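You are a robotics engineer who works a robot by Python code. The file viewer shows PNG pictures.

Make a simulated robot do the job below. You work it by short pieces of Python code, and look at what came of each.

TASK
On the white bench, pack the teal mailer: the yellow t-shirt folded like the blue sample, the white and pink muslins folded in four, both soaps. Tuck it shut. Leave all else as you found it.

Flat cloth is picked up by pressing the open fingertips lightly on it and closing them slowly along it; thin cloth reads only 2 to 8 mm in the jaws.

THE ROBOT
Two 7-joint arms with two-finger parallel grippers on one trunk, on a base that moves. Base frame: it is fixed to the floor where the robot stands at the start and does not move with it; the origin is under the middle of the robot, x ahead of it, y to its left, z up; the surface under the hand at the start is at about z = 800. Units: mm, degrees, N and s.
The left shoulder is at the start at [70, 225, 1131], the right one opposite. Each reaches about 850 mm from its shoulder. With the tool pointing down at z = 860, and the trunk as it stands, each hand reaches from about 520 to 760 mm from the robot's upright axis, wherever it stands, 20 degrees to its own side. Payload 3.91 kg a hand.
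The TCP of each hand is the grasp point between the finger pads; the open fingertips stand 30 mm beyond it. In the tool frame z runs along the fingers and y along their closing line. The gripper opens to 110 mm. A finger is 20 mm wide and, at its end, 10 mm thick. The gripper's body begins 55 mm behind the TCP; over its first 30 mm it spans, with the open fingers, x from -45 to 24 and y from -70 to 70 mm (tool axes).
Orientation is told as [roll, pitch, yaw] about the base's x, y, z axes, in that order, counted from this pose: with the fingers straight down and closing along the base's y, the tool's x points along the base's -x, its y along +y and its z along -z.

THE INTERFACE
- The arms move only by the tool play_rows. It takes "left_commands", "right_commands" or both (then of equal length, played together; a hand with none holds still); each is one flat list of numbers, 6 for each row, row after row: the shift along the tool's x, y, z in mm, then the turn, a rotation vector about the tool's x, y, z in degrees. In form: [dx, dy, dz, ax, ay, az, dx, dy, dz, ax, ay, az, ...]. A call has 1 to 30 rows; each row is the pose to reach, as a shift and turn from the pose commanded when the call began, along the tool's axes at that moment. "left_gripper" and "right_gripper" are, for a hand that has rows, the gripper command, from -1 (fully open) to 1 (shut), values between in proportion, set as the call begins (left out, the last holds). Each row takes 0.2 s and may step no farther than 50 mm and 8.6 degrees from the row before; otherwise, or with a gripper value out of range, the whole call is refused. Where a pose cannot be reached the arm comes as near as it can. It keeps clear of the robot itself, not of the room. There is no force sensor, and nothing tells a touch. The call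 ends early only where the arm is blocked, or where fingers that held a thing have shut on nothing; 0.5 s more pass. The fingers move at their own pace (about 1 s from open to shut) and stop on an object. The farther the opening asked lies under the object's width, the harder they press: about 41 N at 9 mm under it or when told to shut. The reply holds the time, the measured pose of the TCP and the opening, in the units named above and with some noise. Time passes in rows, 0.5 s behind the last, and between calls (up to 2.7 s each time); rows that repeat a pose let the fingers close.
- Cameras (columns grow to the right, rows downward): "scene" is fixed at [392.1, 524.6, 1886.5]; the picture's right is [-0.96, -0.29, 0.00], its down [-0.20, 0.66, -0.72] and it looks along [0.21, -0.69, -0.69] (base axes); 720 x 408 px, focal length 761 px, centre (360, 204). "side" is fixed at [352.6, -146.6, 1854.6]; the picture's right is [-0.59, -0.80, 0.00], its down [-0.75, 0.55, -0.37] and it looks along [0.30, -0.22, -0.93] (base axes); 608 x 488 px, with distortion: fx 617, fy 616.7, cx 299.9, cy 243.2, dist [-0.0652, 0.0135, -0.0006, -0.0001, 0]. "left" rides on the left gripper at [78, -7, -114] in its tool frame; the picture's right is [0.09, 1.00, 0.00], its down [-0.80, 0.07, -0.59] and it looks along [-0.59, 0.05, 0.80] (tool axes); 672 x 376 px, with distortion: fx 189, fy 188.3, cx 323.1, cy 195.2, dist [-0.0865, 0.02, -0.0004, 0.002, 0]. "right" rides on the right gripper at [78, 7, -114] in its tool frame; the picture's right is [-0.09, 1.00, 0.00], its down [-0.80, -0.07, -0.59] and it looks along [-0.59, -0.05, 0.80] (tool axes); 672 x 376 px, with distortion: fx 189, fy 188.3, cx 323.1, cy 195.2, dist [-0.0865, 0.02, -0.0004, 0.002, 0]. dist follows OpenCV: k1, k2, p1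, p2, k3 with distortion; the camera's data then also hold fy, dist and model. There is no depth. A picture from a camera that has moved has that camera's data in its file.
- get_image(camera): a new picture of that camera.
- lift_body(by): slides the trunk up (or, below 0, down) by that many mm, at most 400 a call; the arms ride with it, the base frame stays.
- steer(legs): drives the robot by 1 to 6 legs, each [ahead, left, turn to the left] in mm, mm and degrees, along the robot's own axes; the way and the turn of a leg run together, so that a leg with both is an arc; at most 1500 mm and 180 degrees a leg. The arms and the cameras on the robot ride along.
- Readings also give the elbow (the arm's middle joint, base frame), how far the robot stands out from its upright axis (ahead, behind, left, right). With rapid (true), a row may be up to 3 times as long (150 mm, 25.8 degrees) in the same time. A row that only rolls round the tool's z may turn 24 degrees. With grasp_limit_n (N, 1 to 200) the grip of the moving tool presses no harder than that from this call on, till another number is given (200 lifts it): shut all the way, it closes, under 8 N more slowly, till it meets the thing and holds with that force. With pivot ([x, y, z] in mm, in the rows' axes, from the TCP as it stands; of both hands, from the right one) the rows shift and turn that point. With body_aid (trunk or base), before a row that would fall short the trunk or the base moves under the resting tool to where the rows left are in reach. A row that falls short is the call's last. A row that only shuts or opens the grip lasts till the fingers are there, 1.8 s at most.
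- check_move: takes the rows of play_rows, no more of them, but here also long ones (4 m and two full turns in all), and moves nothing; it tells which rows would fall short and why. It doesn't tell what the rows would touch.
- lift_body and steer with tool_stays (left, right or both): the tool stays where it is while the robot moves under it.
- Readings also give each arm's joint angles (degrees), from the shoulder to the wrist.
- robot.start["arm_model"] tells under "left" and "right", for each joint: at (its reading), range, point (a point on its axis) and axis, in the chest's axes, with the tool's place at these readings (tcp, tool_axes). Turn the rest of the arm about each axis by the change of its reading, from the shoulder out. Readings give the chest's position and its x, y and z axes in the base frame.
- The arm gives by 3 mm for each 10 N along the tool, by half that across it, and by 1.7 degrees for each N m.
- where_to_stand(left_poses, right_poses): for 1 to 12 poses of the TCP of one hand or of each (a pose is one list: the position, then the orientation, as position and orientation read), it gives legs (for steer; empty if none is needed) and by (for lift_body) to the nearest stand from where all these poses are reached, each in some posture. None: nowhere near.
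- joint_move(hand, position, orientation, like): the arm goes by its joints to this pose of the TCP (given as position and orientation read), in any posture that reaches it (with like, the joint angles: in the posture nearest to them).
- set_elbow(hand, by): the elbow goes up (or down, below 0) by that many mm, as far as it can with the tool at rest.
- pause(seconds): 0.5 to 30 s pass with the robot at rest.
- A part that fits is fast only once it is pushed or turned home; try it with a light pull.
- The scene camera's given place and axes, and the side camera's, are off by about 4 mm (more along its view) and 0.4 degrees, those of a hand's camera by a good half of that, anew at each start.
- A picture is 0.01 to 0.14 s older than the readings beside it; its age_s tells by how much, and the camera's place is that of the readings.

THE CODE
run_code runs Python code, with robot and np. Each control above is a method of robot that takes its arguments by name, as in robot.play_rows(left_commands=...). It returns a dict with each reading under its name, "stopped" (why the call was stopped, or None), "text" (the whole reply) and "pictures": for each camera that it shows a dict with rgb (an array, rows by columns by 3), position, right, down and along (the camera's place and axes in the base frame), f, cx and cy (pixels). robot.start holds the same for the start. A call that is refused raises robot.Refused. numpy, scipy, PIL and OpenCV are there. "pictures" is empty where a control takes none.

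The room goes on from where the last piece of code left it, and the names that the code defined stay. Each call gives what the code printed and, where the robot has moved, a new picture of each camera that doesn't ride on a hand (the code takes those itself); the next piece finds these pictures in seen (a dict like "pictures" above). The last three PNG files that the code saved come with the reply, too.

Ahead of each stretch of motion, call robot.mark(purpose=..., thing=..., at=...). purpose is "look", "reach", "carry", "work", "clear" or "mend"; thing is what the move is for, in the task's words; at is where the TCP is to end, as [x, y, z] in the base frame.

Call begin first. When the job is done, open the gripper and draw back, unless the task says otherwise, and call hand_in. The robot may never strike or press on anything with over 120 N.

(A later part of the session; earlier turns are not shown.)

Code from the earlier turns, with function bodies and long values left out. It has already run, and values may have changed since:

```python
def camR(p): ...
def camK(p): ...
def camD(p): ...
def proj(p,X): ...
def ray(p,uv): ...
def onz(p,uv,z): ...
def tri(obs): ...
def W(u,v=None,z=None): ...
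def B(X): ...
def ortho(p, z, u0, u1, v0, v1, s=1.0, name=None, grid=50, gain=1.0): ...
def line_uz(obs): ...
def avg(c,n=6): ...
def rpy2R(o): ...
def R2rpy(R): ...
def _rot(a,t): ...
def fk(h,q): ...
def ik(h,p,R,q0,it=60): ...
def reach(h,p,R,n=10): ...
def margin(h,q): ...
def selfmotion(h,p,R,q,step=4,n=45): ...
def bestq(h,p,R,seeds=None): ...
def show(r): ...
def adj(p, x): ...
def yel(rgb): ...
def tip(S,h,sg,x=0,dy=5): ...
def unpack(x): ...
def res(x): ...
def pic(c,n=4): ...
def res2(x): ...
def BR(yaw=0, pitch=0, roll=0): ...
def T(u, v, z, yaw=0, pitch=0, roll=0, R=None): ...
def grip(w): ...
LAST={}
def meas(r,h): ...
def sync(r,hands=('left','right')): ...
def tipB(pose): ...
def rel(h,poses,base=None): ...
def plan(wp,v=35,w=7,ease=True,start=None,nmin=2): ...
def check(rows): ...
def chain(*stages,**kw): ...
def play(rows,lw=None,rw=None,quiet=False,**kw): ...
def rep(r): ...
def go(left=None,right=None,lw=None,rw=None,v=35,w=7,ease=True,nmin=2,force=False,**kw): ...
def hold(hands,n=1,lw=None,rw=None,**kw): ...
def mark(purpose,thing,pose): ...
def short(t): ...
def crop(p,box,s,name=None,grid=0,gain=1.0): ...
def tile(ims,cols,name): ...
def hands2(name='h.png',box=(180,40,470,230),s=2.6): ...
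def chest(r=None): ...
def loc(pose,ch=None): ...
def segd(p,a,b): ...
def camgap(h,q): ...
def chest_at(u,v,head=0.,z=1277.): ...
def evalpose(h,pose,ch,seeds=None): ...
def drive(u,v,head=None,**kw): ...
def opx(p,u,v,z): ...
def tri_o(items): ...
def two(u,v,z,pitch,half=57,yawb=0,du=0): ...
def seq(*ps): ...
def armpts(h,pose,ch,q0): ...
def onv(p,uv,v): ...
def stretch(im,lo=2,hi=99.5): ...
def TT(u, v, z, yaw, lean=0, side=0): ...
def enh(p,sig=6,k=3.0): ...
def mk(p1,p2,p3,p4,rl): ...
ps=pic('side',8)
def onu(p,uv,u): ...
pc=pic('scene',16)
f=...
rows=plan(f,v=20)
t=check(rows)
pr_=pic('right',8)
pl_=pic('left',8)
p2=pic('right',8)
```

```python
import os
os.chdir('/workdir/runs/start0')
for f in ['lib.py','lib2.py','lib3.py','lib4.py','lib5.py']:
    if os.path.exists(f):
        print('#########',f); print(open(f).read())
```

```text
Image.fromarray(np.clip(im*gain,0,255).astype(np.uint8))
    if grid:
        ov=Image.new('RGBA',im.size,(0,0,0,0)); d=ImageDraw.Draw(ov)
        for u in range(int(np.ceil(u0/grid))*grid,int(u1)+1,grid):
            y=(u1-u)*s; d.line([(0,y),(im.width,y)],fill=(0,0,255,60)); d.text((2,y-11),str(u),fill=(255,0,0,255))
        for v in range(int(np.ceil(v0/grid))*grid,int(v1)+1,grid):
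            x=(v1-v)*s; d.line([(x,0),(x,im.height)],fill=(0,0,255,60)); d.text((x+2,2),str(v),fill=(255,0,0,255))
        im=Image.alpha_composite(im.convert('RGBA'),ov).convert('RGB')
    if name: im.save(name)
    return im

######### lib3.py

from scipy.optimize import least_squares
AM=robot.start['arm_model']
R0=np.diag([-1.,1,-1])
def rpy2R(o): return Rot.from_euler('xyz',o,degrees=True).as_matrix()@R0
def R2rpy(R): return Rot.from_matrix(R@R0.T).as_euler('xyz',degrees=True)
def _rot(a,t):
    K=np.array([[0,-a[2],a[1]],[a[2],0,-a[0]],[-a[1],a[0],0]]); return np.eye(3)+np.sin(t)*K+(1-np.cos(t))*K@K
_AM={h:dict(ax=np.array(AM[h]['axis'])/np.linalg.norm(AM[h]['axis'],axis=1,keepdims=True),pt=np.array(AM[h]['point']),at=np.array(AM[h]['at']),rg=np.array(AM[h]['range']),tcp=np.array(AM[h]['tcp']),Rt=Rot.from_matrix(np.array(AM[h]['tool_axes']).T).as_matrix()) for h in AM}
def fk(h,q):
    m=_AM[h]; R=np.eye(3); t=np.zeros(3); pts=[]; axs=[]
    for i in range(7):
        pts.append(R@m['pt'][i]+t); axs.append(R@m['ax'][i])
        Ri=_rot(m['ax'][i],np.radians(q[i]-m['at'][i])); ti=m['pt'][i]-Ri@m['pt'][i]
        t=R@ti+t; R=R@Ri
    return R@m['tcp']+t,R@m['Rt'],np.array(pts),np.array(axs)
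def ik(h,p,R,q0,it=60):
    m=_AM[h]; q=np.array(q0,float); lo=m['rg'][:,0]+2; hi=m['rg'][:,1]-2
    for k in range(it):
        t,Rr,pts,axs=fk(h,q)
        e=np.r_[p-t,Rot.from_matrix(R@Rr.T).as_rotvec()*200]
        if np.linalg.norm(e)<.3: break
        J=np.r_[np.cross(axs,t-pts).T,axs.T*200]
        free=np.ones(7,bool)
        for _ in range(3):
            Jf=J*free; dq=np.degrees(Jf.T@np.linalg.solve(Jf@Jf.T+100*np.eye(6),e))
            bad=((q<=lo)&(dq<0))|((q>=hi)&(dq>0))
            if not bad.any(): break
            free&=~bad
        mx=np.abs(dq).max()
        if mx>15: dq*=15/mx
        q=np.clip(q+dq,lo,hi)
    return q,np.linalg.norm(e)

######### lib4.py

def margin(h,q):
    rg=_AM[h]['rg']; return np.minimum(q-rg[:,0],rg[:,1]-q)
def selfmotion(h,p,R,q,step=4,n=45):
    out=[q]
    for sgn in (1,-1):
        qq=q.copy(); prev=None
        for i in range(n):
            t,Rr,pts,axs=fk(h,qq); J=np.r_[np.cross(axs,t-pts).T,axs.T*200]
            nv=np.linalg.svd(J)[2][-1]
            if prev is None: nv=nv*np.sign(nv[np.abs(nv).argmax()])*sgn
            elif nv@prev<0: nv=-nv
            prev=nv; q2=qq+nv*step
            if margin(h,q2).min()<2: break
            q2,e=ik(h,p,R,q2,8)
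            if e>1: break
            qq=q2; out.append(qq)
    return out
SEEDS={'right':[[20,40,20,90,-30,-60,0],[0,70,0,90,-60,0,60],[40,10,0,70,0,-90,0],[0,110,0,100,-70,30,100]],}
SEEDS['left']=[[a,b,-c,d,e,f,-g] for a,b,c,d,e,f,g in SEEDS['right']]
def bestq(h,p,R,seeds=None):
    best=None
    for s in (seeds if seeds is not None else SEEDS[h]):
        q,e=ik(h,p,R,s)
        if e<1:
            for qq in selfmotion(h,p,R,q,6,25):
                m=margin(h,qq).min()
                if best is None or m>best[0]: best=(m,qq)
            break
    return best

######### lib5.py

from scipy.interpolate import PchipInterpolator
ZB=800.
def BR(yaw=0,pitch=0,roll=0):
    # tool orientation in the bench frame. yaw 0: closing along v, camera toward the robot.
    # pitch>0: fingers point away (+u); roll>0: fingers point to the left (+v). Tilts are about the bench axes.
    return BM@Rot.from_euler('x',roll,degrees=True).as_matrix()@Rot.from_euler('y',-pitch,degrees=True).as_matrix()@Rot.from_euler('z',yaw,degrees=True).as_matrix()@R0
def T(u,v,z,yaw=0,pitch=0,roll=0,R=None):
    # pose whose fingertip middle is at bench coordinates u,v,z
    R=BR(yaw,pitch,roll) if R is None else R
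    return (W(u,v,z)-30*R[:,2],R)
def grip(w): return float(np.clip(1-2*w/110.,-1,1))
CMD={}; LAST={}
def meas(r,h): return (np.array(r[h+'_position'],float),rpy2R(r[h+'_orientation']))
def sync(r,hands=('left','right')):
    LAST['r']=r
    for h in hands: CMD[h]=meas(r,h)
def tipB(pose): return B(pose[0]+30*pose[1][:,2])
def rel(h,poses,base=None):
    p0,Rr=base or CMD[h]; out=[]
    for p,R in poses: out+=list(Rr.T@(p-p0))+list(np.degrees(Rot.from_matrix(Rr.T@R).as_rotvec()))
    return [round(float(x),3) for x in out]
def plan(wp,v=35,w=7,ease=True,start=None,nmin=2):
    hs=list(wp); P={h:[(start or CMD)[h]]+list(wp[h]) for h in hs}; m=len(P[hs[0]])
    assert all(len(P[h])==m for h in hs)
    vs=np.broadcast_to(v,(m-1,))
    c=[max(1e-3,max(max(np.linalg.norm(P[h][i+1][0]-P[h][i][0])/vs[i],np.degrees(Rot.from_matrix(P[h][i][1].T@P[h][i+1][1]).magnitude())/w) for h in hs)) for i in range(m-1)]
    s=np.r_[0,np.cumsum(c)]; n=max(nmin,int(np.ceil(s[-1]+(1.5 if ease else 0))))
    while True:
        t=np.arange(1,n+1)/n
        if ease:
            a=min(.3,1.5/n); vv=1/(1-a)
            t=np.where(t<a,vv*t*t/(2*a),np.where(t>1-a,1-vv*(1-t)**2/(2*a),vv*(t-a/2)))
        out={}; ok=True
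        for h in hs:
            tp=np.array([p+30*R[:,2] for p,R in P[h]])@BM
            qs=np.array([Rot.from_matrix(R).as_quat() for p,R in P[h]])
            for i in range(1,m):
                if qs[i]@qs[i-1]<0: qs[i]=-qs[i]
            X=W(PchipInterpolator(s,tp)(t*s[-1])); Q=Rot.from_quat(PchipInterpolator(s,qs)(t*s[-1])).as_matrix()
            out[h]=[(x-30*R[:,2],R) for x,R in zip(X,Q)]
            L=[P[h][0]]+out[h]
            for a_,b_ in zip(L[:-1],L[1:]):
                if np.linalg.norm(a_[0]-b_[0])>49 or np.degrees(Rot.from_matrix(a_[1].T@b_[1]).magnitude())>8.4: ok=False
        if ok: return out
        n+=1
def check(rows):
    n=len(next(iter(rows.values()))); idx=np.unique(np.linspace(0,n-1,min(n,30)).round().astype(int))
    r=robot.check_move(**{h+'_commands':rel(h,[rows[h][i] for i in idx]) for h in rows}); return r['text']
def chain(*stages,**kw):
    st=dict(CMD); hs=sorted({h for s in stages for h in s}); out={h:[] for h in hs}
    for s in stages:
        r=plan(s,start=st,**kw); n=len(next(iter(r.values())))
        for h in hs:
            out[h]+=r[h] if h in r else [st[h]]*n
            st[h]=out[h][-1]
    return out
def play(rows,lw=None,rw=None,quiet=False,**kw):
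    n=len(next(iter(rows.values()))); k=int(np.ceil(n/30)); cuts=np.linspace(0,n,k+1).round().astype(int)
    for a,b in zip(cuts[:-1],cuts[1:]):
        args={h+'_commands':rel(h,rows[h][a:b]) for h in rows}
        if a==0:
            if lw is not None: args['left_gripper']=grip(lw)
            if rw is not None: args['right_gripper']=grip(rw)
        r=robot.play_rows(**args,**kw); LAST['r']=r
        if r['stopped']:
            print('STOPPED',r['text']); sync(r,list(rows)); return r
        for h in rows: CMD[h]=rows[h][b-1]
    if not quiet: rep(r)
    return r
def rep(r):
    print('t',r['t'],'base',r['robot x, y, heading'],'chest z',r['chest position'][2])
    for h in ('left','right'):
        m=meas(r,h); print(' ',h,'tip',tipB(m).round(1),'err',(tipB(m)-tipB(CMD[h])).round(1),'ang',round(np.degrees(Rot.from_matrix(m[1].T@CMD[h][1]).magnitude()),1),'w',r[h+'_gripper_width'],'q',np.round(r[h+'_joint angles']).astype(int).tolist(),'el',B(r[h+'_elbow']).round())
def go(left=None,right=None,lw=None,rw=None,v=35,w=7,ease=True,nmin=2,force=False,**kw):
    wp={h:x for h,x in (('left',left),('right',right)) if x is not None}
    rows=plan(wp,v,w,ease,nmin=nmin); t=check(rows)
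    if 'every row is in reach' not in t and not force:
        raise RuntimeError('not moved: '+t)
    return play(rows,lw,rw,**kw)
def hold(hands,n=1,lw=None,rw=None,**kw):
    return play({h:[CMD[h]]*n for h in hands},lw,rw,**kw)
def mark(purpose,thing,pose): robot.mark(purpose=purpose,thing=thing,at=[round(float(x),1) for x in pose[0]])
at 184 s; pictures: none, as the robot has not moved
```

```python
import inspect
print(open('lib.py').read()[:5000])
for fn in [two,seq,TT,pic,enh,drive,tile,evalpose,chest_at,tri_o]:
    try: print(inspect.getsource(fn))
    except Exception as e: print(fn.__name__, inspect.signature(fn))
rep(LAST['r'])
pl=pic('left',4); pr=pic('right',4); ps=pic('side',4); pc=pic('scene',4)
crop(pl,(150,60,520,376),2.5,'l.png',0,1.0)
crop(pr,(150,60,520,376),2.5,'r.png',0,1.0)
crop(pc,(0,0,720,408),1.6,'c.png',0,1.0)
```

```text
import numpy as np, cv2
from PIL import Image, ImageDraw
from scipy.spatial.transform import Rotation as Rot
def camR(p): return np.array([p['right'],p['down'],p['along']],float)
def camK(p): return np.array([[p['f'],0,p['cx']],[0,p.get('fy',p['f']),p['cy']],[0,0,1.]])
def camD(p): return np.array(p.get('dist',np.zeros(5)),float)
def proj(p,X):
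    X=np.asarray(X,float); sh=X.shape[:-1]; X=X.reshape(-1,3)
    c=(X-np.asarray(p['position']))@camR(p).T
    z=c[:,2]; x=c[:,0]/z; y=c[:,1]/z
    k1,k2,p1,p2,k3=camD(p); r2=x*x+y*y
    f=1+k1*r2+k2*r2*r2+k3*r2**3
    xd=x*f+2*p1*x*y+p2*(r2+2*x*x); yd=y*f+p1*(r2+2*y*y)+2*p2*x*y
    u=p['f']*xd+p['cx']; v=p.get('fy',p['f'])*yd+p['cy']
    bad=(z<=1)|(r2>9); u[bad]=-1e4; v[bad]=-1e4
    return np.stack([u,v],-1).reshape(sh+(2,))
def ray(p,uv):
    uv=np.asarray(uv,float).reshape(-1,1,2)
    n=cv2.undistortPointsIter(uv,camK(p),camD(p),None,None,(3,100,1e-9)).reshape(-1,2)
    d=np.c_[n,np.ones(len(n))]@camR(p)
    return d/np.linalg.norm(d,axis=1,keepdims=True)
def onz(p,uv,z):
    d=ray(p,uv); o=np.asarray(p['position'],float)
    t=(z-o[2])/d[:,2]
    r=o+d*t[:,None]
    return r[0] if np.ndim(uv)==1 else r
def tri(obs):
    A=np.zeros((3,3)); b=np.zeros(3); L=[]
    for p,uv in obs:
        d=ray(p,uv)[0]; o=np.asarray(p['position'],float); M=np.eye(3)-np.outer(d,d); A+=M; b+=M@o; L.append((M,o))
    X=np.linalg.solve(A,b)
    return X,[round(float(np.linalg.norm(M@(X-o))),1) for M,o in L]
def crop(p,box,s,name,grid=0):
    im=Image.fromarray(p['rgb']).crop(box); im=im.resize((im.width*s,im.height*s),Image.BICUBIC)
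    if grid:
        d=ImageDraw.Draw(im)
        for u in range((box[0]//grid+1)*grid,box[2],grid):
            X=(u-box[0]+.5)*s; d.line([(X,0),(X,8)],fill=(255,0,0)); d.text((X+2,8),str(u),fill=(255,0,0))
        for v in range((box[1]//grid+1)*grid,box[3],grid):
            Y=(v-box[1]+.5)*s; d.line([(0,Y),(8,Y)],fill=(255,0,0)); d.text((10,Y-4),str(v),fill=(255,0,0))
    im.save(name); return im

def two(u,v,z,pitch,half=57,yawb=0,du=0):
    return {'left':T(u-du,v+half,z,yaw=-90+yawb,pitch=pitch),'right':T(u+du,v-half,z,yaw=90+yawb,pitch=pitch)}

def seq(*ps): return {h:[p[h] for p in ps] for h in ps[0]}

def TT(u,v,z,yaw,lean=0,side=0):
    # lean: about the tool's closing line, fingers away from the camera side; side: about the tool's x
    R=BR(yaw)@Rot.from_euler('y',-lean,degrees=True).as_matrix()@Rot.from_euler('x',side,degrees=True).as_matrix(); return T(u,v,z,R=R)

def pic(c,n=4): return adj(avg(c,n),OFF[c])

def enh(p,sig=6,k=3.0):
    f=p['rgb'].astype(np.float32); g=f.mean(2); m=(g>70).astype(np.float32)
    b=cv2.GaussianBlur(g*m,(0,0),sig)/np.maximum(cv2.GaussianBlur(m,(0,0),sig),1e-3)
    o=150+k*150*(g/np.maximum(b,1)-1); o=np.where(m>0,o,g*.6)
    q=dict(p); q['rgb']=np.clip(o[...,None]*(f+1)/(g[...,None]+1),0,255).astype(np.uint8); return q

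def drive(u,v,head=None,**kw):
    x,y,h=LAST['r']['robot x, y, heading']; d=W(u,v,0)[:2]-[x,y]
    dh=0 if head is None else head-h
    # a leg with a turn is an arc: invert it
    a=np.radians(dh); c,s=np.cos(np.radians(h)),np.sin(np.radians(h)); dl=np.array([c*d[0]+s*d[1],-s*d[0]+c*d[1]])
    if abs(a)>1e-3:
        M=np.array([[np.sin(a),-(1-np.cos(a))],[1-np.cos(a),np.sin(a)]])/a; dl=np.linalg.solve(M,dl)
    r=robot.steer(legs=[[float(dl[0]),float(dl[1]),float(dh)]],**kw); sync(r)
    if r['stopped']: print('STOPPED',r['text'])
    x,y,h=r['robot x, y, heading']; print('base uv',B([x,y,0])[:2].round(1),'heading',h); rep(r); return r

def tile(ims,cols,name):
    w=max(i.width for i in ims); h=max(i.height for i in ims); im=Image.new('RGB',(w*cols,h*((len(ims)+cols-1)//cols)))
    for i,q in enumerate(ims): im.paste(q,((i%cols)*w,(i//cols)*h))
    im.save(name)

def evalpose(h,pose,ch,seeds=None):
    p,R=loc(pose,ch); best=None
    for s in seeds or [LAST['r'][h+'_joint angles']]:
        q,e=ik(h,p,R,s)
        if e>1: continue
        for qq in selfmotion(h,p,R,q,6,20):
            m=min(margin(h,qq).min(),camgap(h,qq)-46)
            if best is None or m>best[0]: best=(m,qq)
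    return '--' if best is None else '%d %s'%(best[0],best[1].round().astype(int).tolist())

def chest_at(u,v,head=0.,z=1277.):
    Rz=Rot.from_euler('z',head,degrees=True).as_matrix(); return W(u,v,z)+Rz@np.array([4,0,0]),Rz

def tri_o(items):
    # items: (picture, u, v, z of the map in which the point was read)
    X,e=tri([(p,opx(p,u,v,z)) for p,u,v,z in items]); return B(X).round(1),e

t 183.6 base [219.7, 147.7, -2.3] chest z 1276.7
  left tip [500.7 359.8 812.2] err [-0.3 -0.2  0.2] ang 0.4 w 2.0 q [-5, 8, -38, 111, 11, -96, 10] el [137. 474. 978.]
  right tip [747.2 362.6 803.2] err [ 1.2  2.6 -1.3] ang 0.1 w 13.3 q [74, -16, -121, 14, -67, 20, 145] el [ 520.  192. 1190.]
at 184 s; pictures: l.png, r.png, c.png
```

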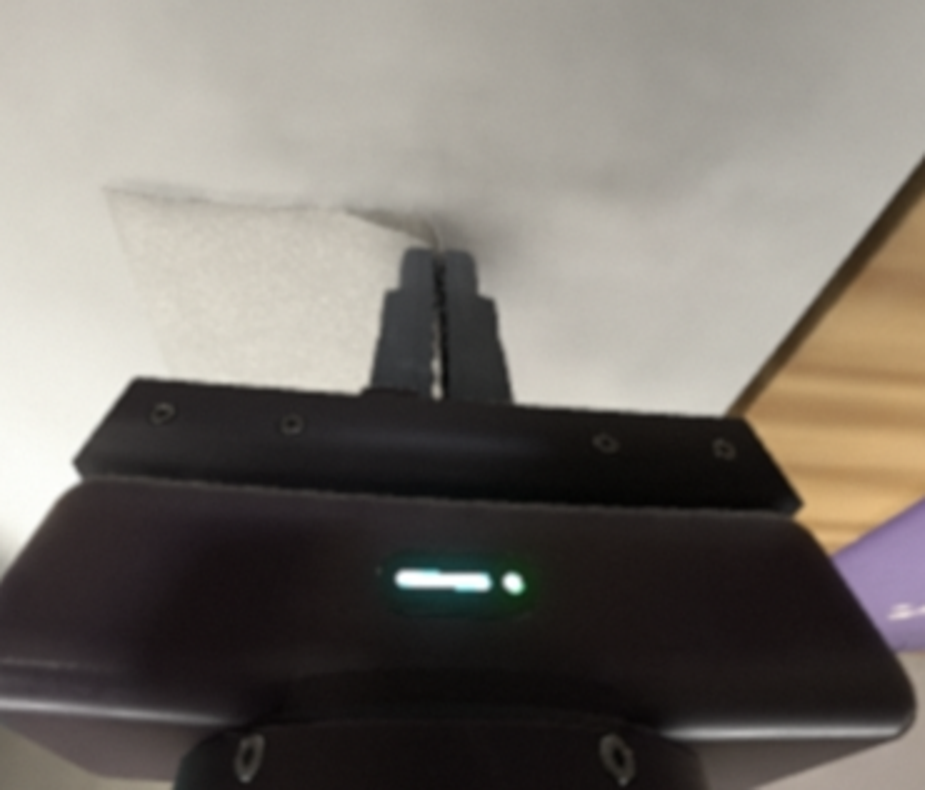

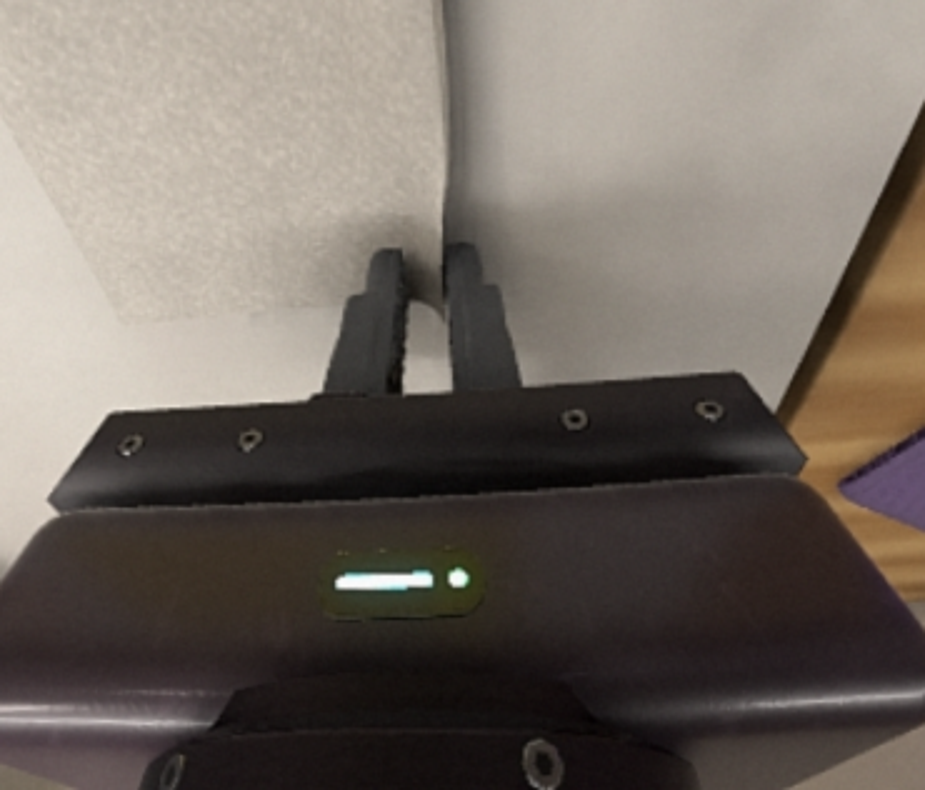

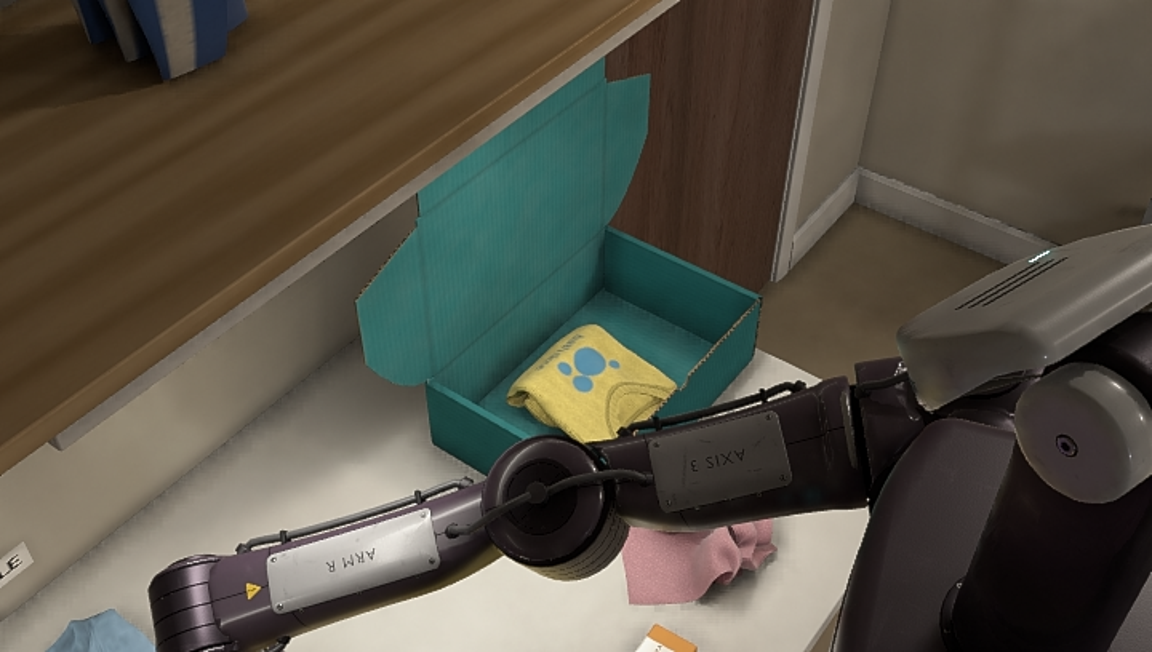

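```python
pr=pic('right',10)
a=crop(enh(pr,8,2.5),(285,110,375,225),9,'r.png',10,1.0)
b=crop(pr,(285,110,375,225),9,'r2.png',10,1.0)
tile([a,b],2,'r.png')
for z in (800,805,810,815):
    print(z,[proj(pr,W(u,369,z)).round(1).tolist() for u in (737,757,762)])
```

```text
800 [[327.0, 156.2], [328.6, 176.4], [329.0, 181.0]]
805 [[327.1, 158.9], [328.8, 179.4], [329.2, 184.1]]
810 [[327.2, 161.7], [329.0, 182.5], [329.4, 187.3]]
815 [[327.3, 164.7], [329.1, 185.8], [329.5, 190.6]]
at 184 s; pictures: r2.png, r.png
```

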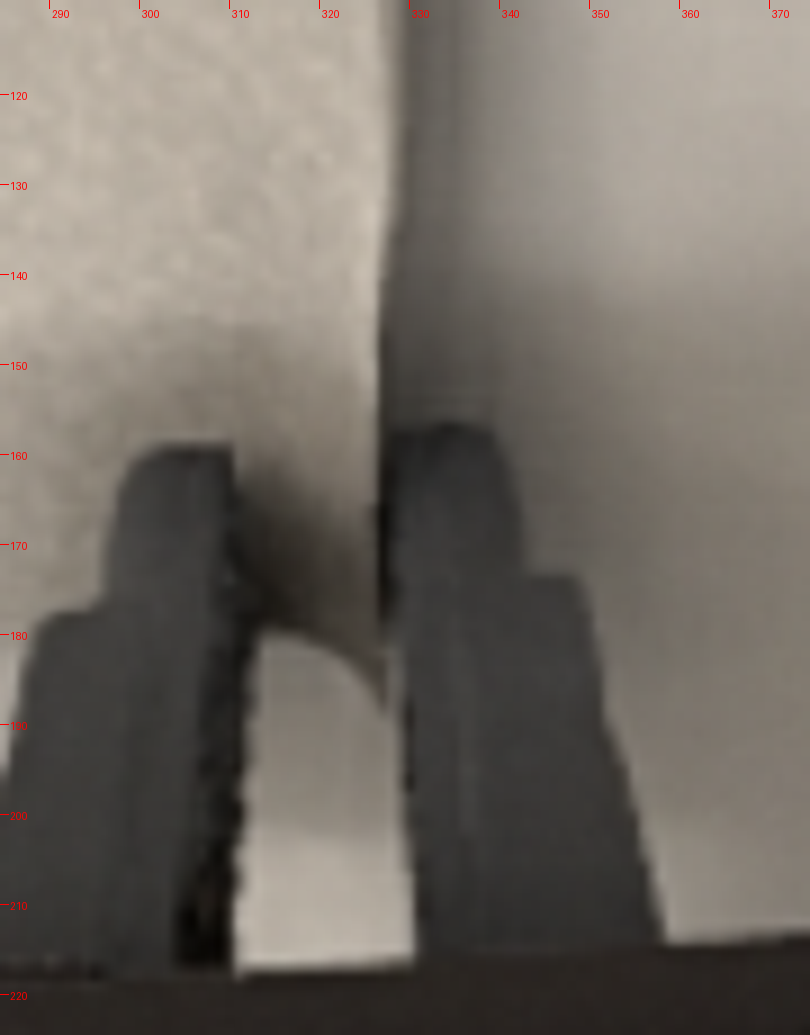

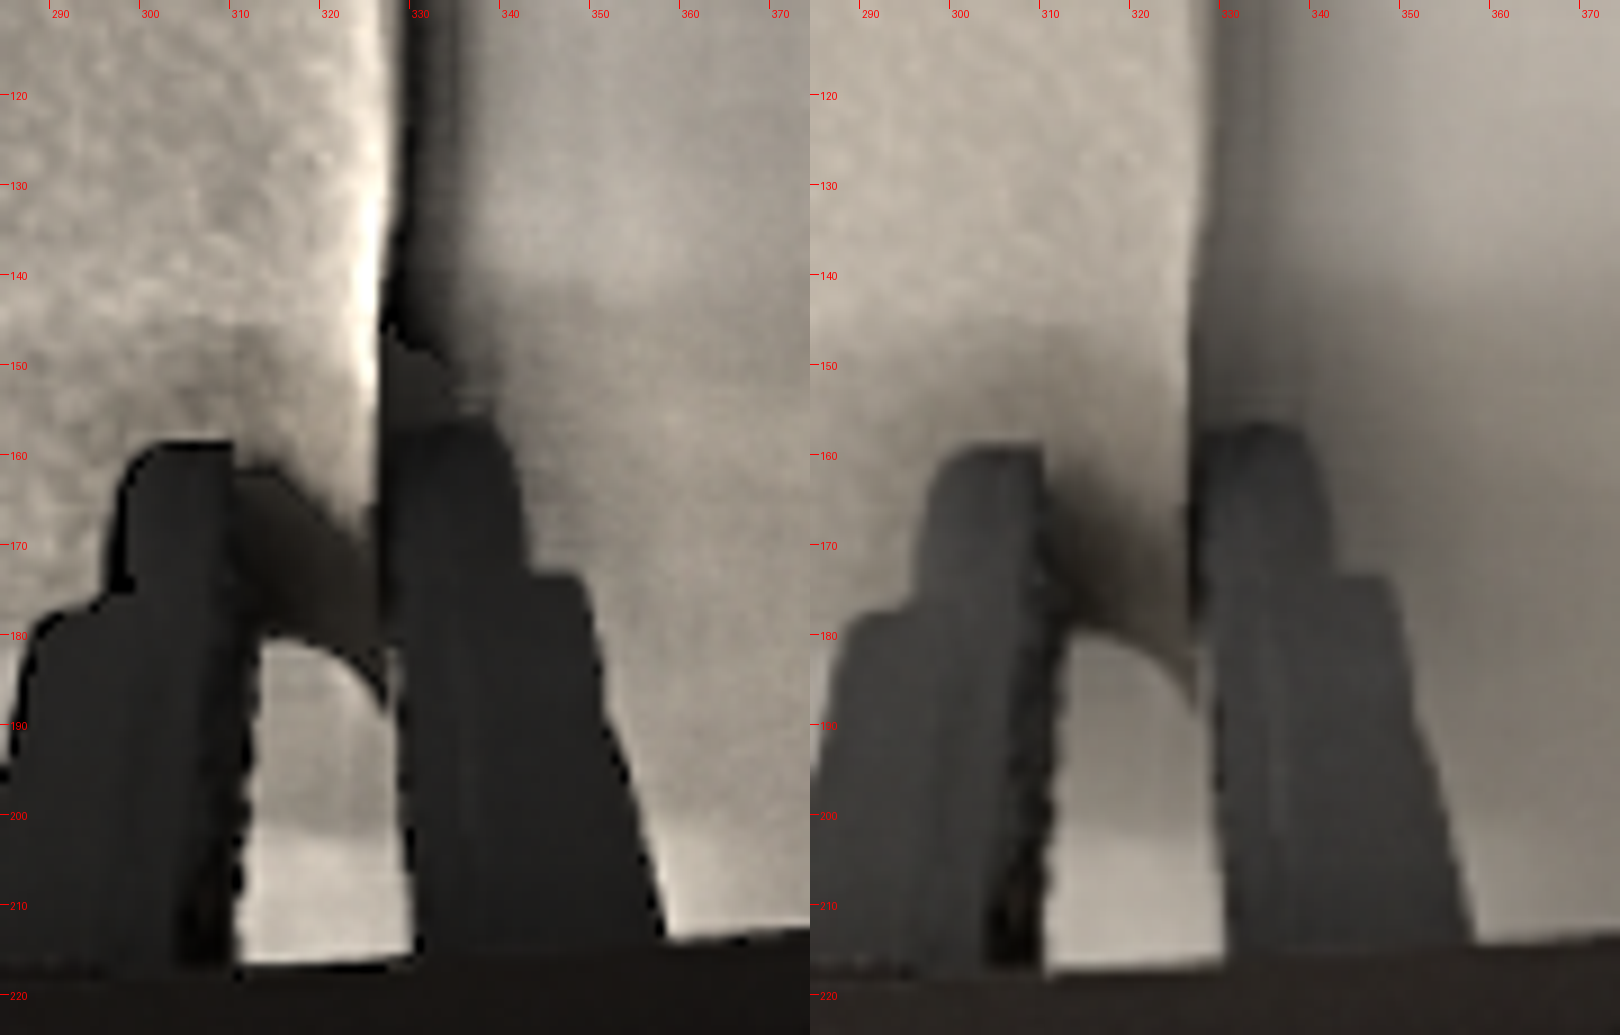

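```python
P=T(746,361,808,pitch=1)
mark('mend','white muslin',P)
go(right=[P],nmin=1,ease=False,quiet=True)
r=hold(['right'],4,rw=0,grasp_limit_n=20)
pr=pic('right',6)
crop(pr,(265,80,395,225),7,'r.png',10,1.0)
```

```text
t 186.1 base [219.7, 147.7, -2.3] chest z 1276.6
  left tip [500.6 359.8 812.3] err [-0.4 -0.2  0.3] ang 0.4 w 2.0 q [-5, 8, -38, 111, 11, -96, 10] el [137. 474. 978.]
  right tip [747.6 363.2 806.9] err [ 1.6  2.2 -1.1] ang 0.1 w 2.0 q [75, -14, -119, 16, -67, 18, 146] el [ 525.  187. 1194.]
at 186 s; pictures: scene, side, r.png
```

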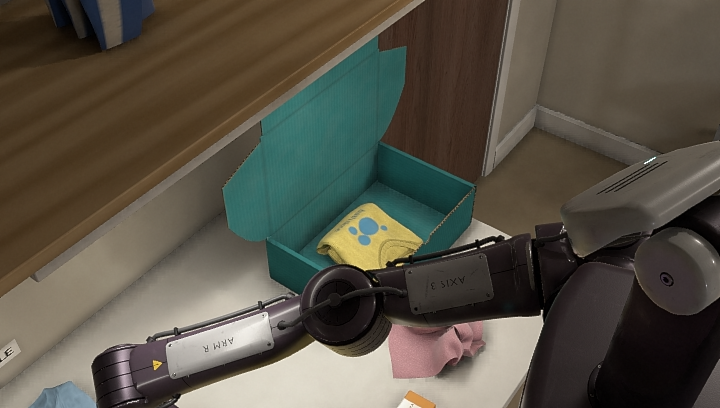

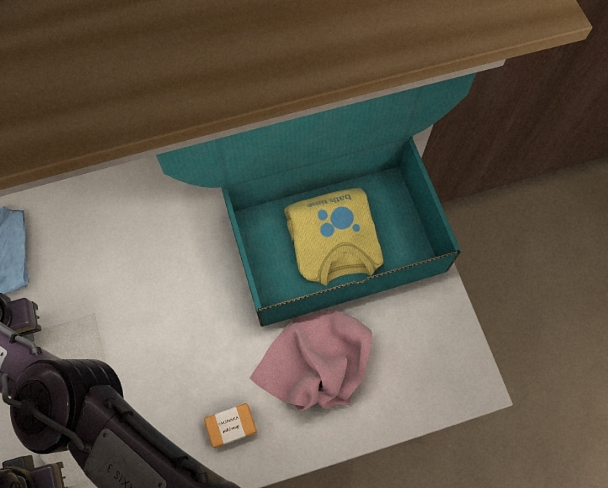

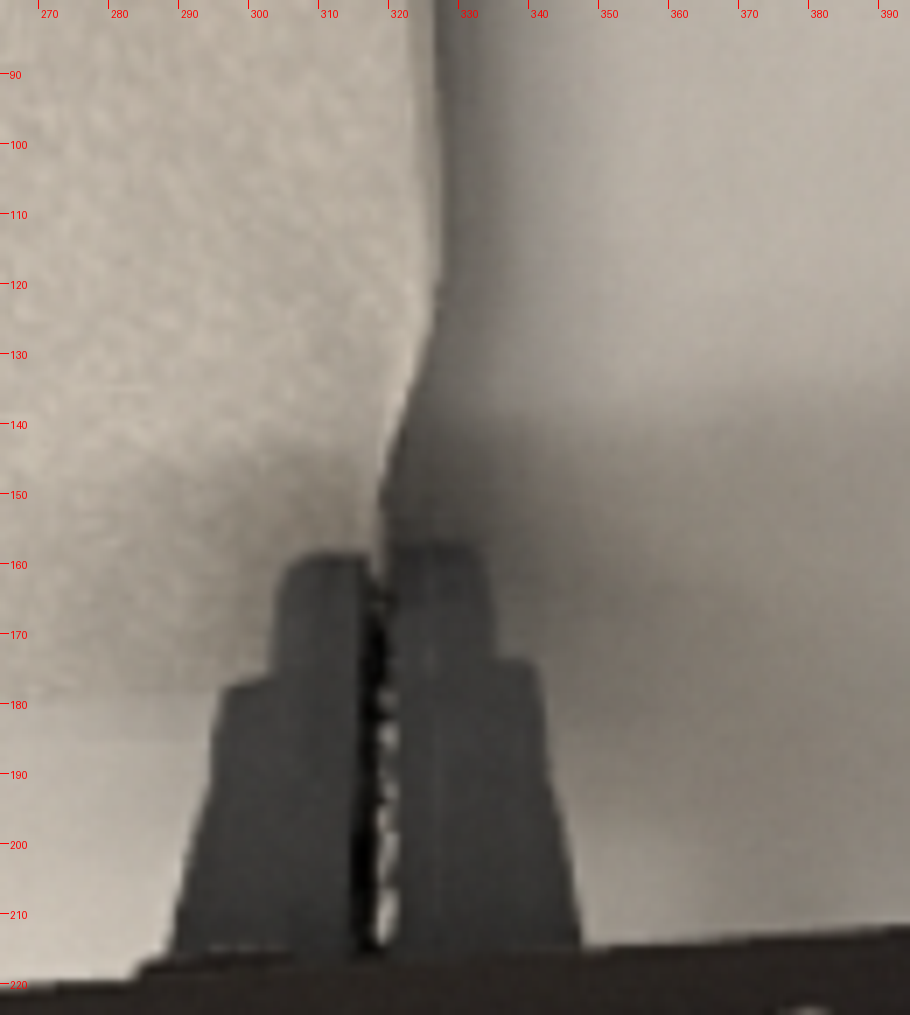

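```python
Lp=[T(502,335,865,pitch=15),T(503,280,920,pitch=24),T(504,250,945,pitch=27)]
Rp=[T(746,335,865,pitch=5),T(747,280,920,pitch=9),T(747,250,945,pitch=10)]
rows=plan({'left':Lp,'right':Rp},v=28); print(len(rows['left']),check(rows))
mark('mend','white muslin',Rp[-1])
r=play(rows)
pl=pic('left',6); pr=pic('right',6); ps=pic('side',4)
crop(enh(pl,8,2.0),(200,20,460,240),4,'l.png',20,1.0)
crop(enh(pr,8,2.0),(200,0,460,240),4,'r.png',20,1.0)
crop(enh(ps,8,2.0),(0,260,260,488),4,'s.png',20,1.0)
```

```text
8 every row is in reach
t 188.1 base [219.7, 147.7, -2.3] chest z 1276.8
  left tip [503.7 249.8 945.5] err [-0.3 -0.2  0.5] ang 0.5 w 2.0 q [21, 16, -72, 126, 10, -101, 48] el [ 242.  543. 1005.]
  right tip [747.7 250.2 944.4] err [ 0.7  0.2 -0.6] ang 0.4 w 2.0 q [92, 27, -100, 81, -78, -6, 162] el [ 590.  -13. 1282.]
at 189 s; pictures: scene, side, l.png, r.png, s.png
```

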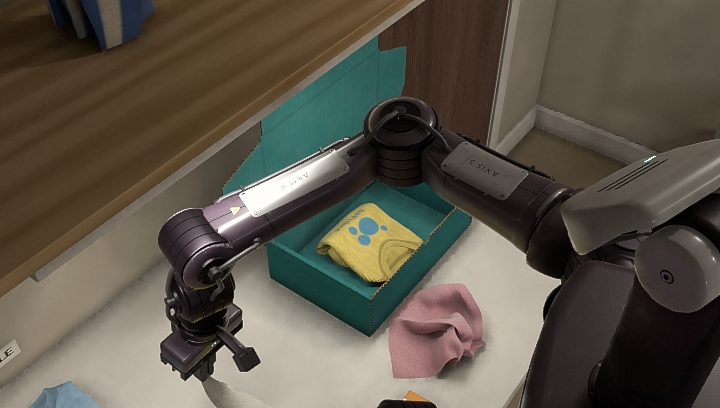

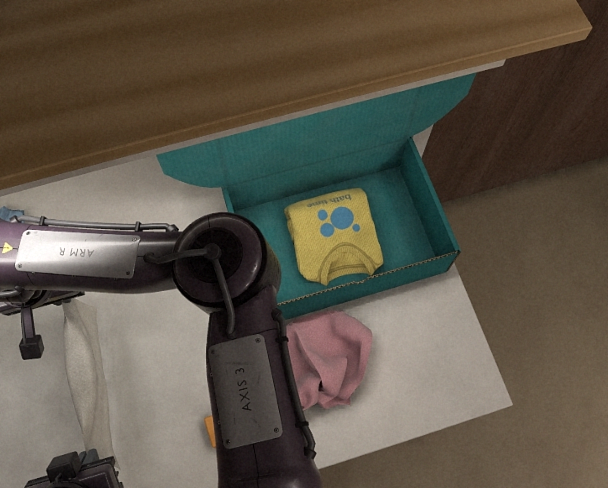

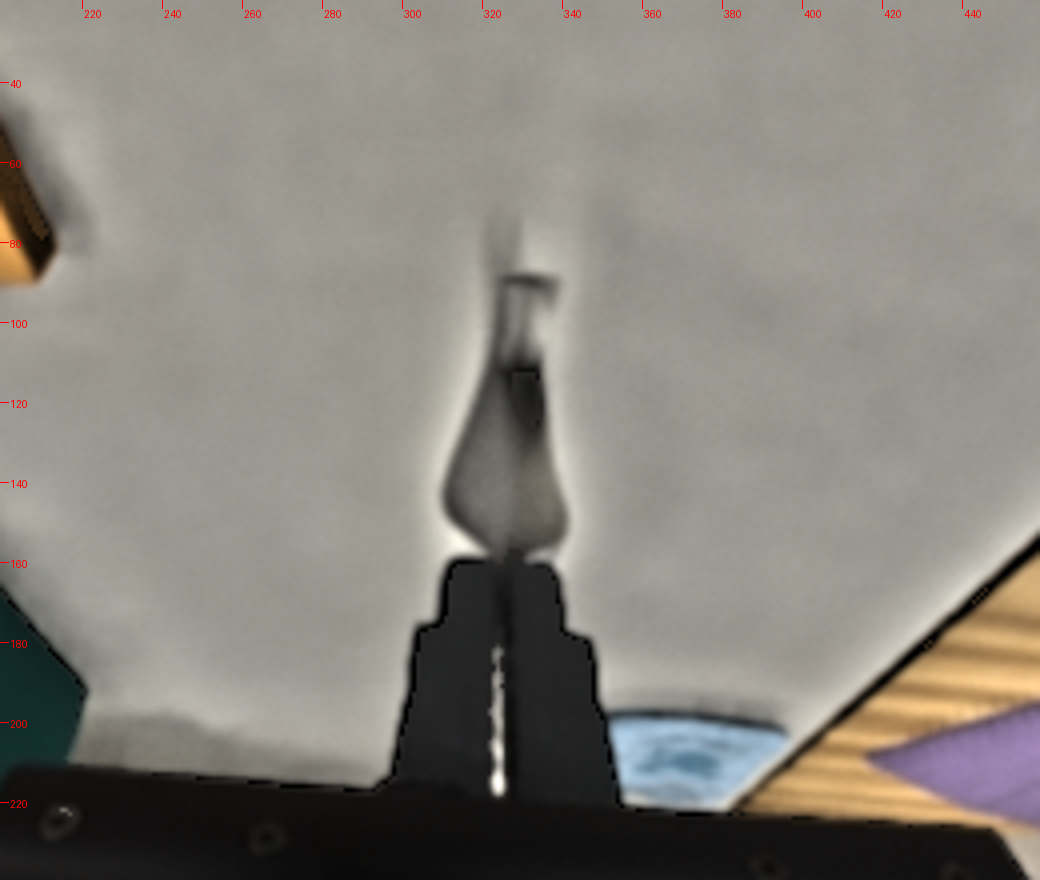

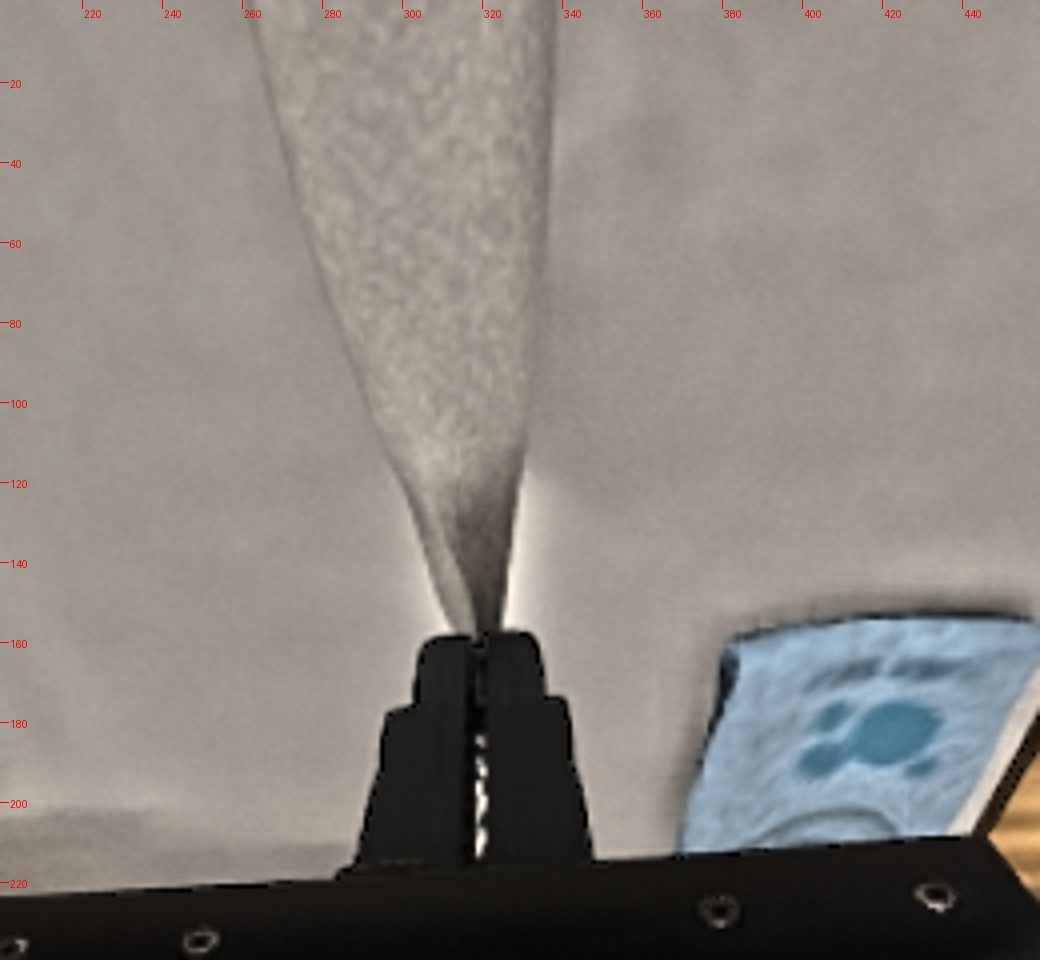

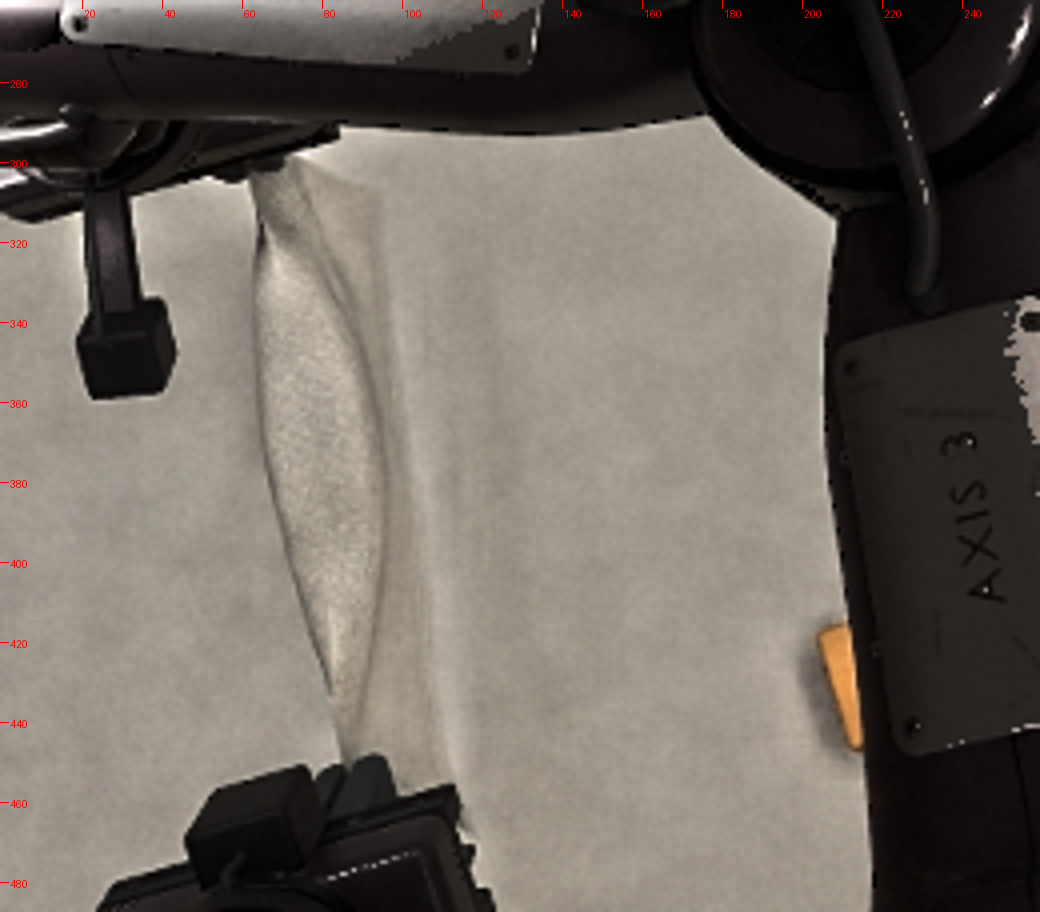

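```python
pl=pic('left',12)
a=crop(enh(pl,8,2.0),(295,65,360,170),9,'l.png',10,1.0)
b=crop(pl,(295,65,360,170),9,'l2.png',10,1.0)
tile([a,b],2,'l.png')
for u in (490,500,520,560,620,760):
    print(u,[(z,proj(pl,W(u,252,z)).round(0).tolist()) for z in (800,820,840,860,880,900,920)])
pr=pic('right',8)
crop(enh(pr,8,2.0),(200,0,460,240),4,'r.png',20,1.0)
ps=pic('side',10)
crop(enh(ps,8,2.5),(40,280,150,480),5,'s.png',20,1.0)
for z in (800,820,850,880,940):
    print(z,[proj(ps,W(u,250,z)).round(0).tolist() for u in (490,625,762)])
```

```text
490 [(800, [332.0, 61.0]), (820, [331.0, 70.0]), (840, [331.0, 81.0]), (860, [330.0, 92.0]), (880, [330.0, 105.0]), (900, [329.0, 119.0]), (920, [329.0, 136.0])]
500 [(800, [331.0, 69.0]), (820, [330.0, 79.0]), (840, [330.0, 89.0]), (860, [329.0, 101.0]), (880, [329.0, 113.0]), (900, [328.0, 127.0]), (920, [327.0, 143.0])]
520 [(800, [329.0, 84.0]), (820, [328.0, 94.0]), (840, [328.0, 104.0]), (860, [327.0, 115.0]), (880, [327.0, 128.0]), (900, [326.0, 142.0]), (920, [325.0, 157.0])]
560 [(800, [326.0, 109.0]), (820, [325.0, 118.0]), (840, [325.0, 128.0]), (860, [324.0, 139.0]), (880, [324.0, 151.0]), (900, [323.0, 164.0]), (920, [322.0, 177.0])]
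620 [(800, [323.0, 137.0]), (820, [322.0, 146.0]), (840, [322.0, 155.0]), (860, [321.0, 165.0]), (880, [321.0, 176.0]), (900, [320.0, 187.0]), (920, [319.0, 199.0])]
760 [(800, [318.0, 178.0]), (820, [318.0, 185.0]), (840, [317.0, 193.0]), (860, [317.0, 200.0]), (880, [316.0, 209.0]), (900, [316.0, 217.0]), (920, [315.0, 226.0])]
800 [[120.0, 469.0], [104.0, 388.0], [90.0, 313.0]]
820 [[116.0, 468.0], [101.0, 387.0], [87.0, 310.0]]
850 [[111.0, 468.0], [95.0, 384.0], [81.0, 306.0]]
880 [[105.0, 467.0], [89.0, 381.0], [75.0, 301.0]]
940 [[93.0, 466.0], [77.0, 374.0], [62.0, 290.0]]
at 189 s; pictures: l.png, r.png, s.png
```

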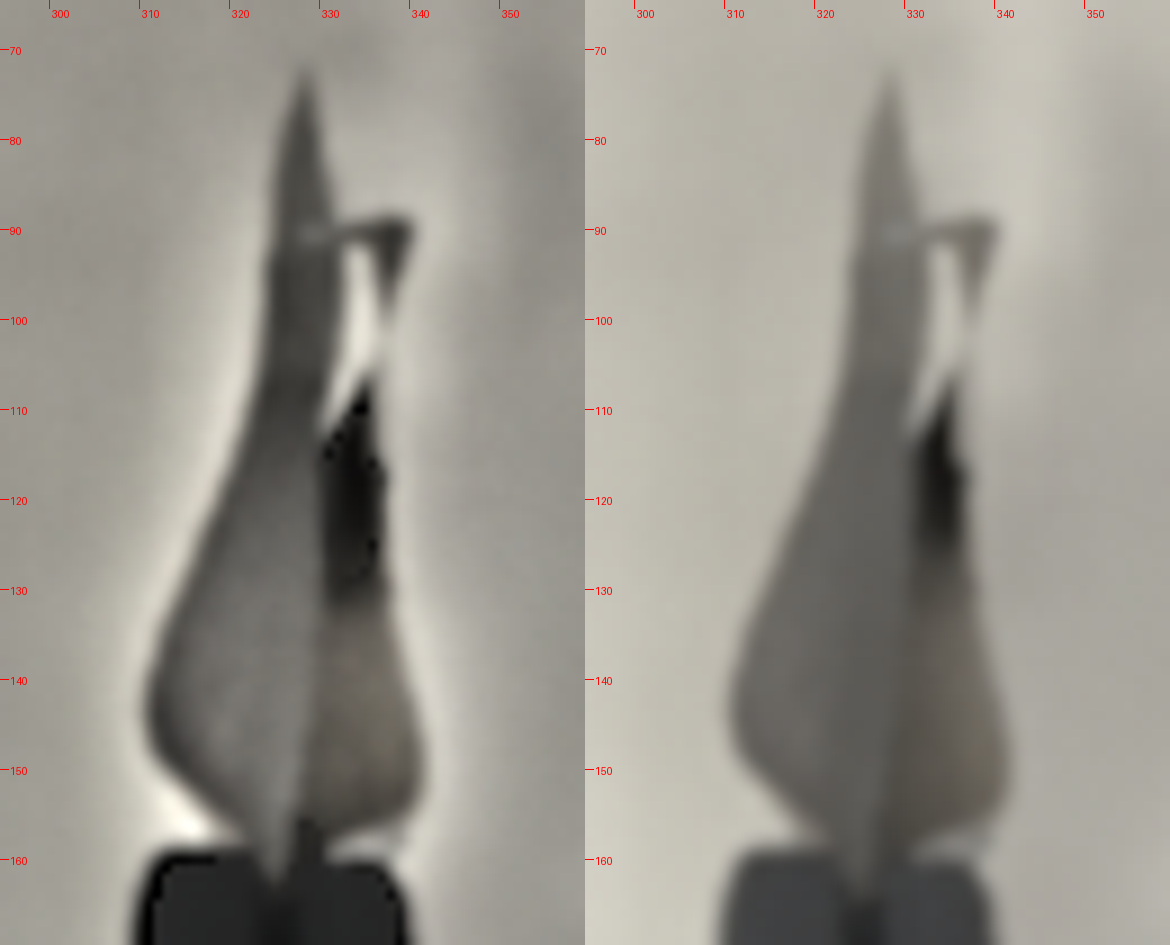

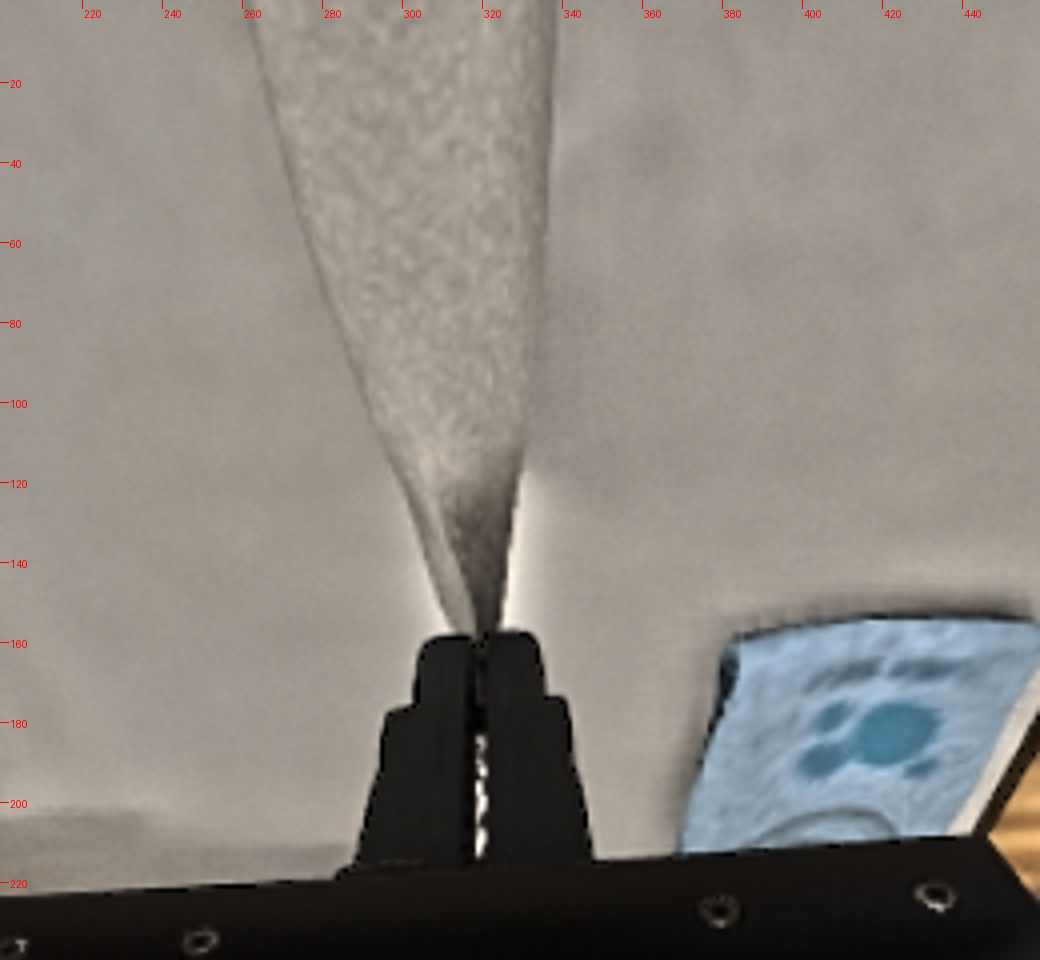

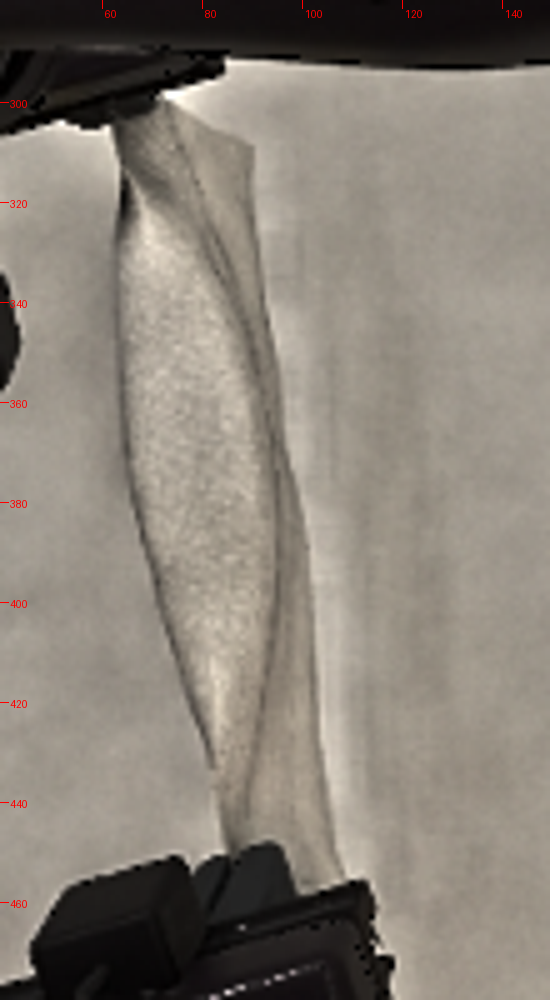

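```python
pc=pic('scene',12)
a=crop(enh(pc,8,2.5),(185,355,305,408),10,'c.png',10,1.0)
for z in (800,820,850,880,910,940):
    print(z,[proj(pc,W(u,255,z)).round(0).tolist() for u in (700,730,762)])
pl=pic('left',6)
crop(enh(pl,8,2.0),(295,65,360,170),9,'l.png',10,1.0)
```

```text
800 [[236.0, 444.0], [222.0, 433.0], [207.0, 422.0]]
820 [[234.0, 437.0], [220.0, 427.0], [205.0, 416.0]]
850 [[232.0, 427.0], [218.0, 416.0], [203.0, 405.0]]
880 [[230.0, 416.0], [215.0, 406.0], [200.0, 395.0]]
910 [[227.0, 405.0], [213.0, 395.0], [197.0, 383.0]]
940 [[225.0, 394.0], [210.0, 383.0], [194.0, 372.0]]
at 189 s; pictures: c.png, l.png
```

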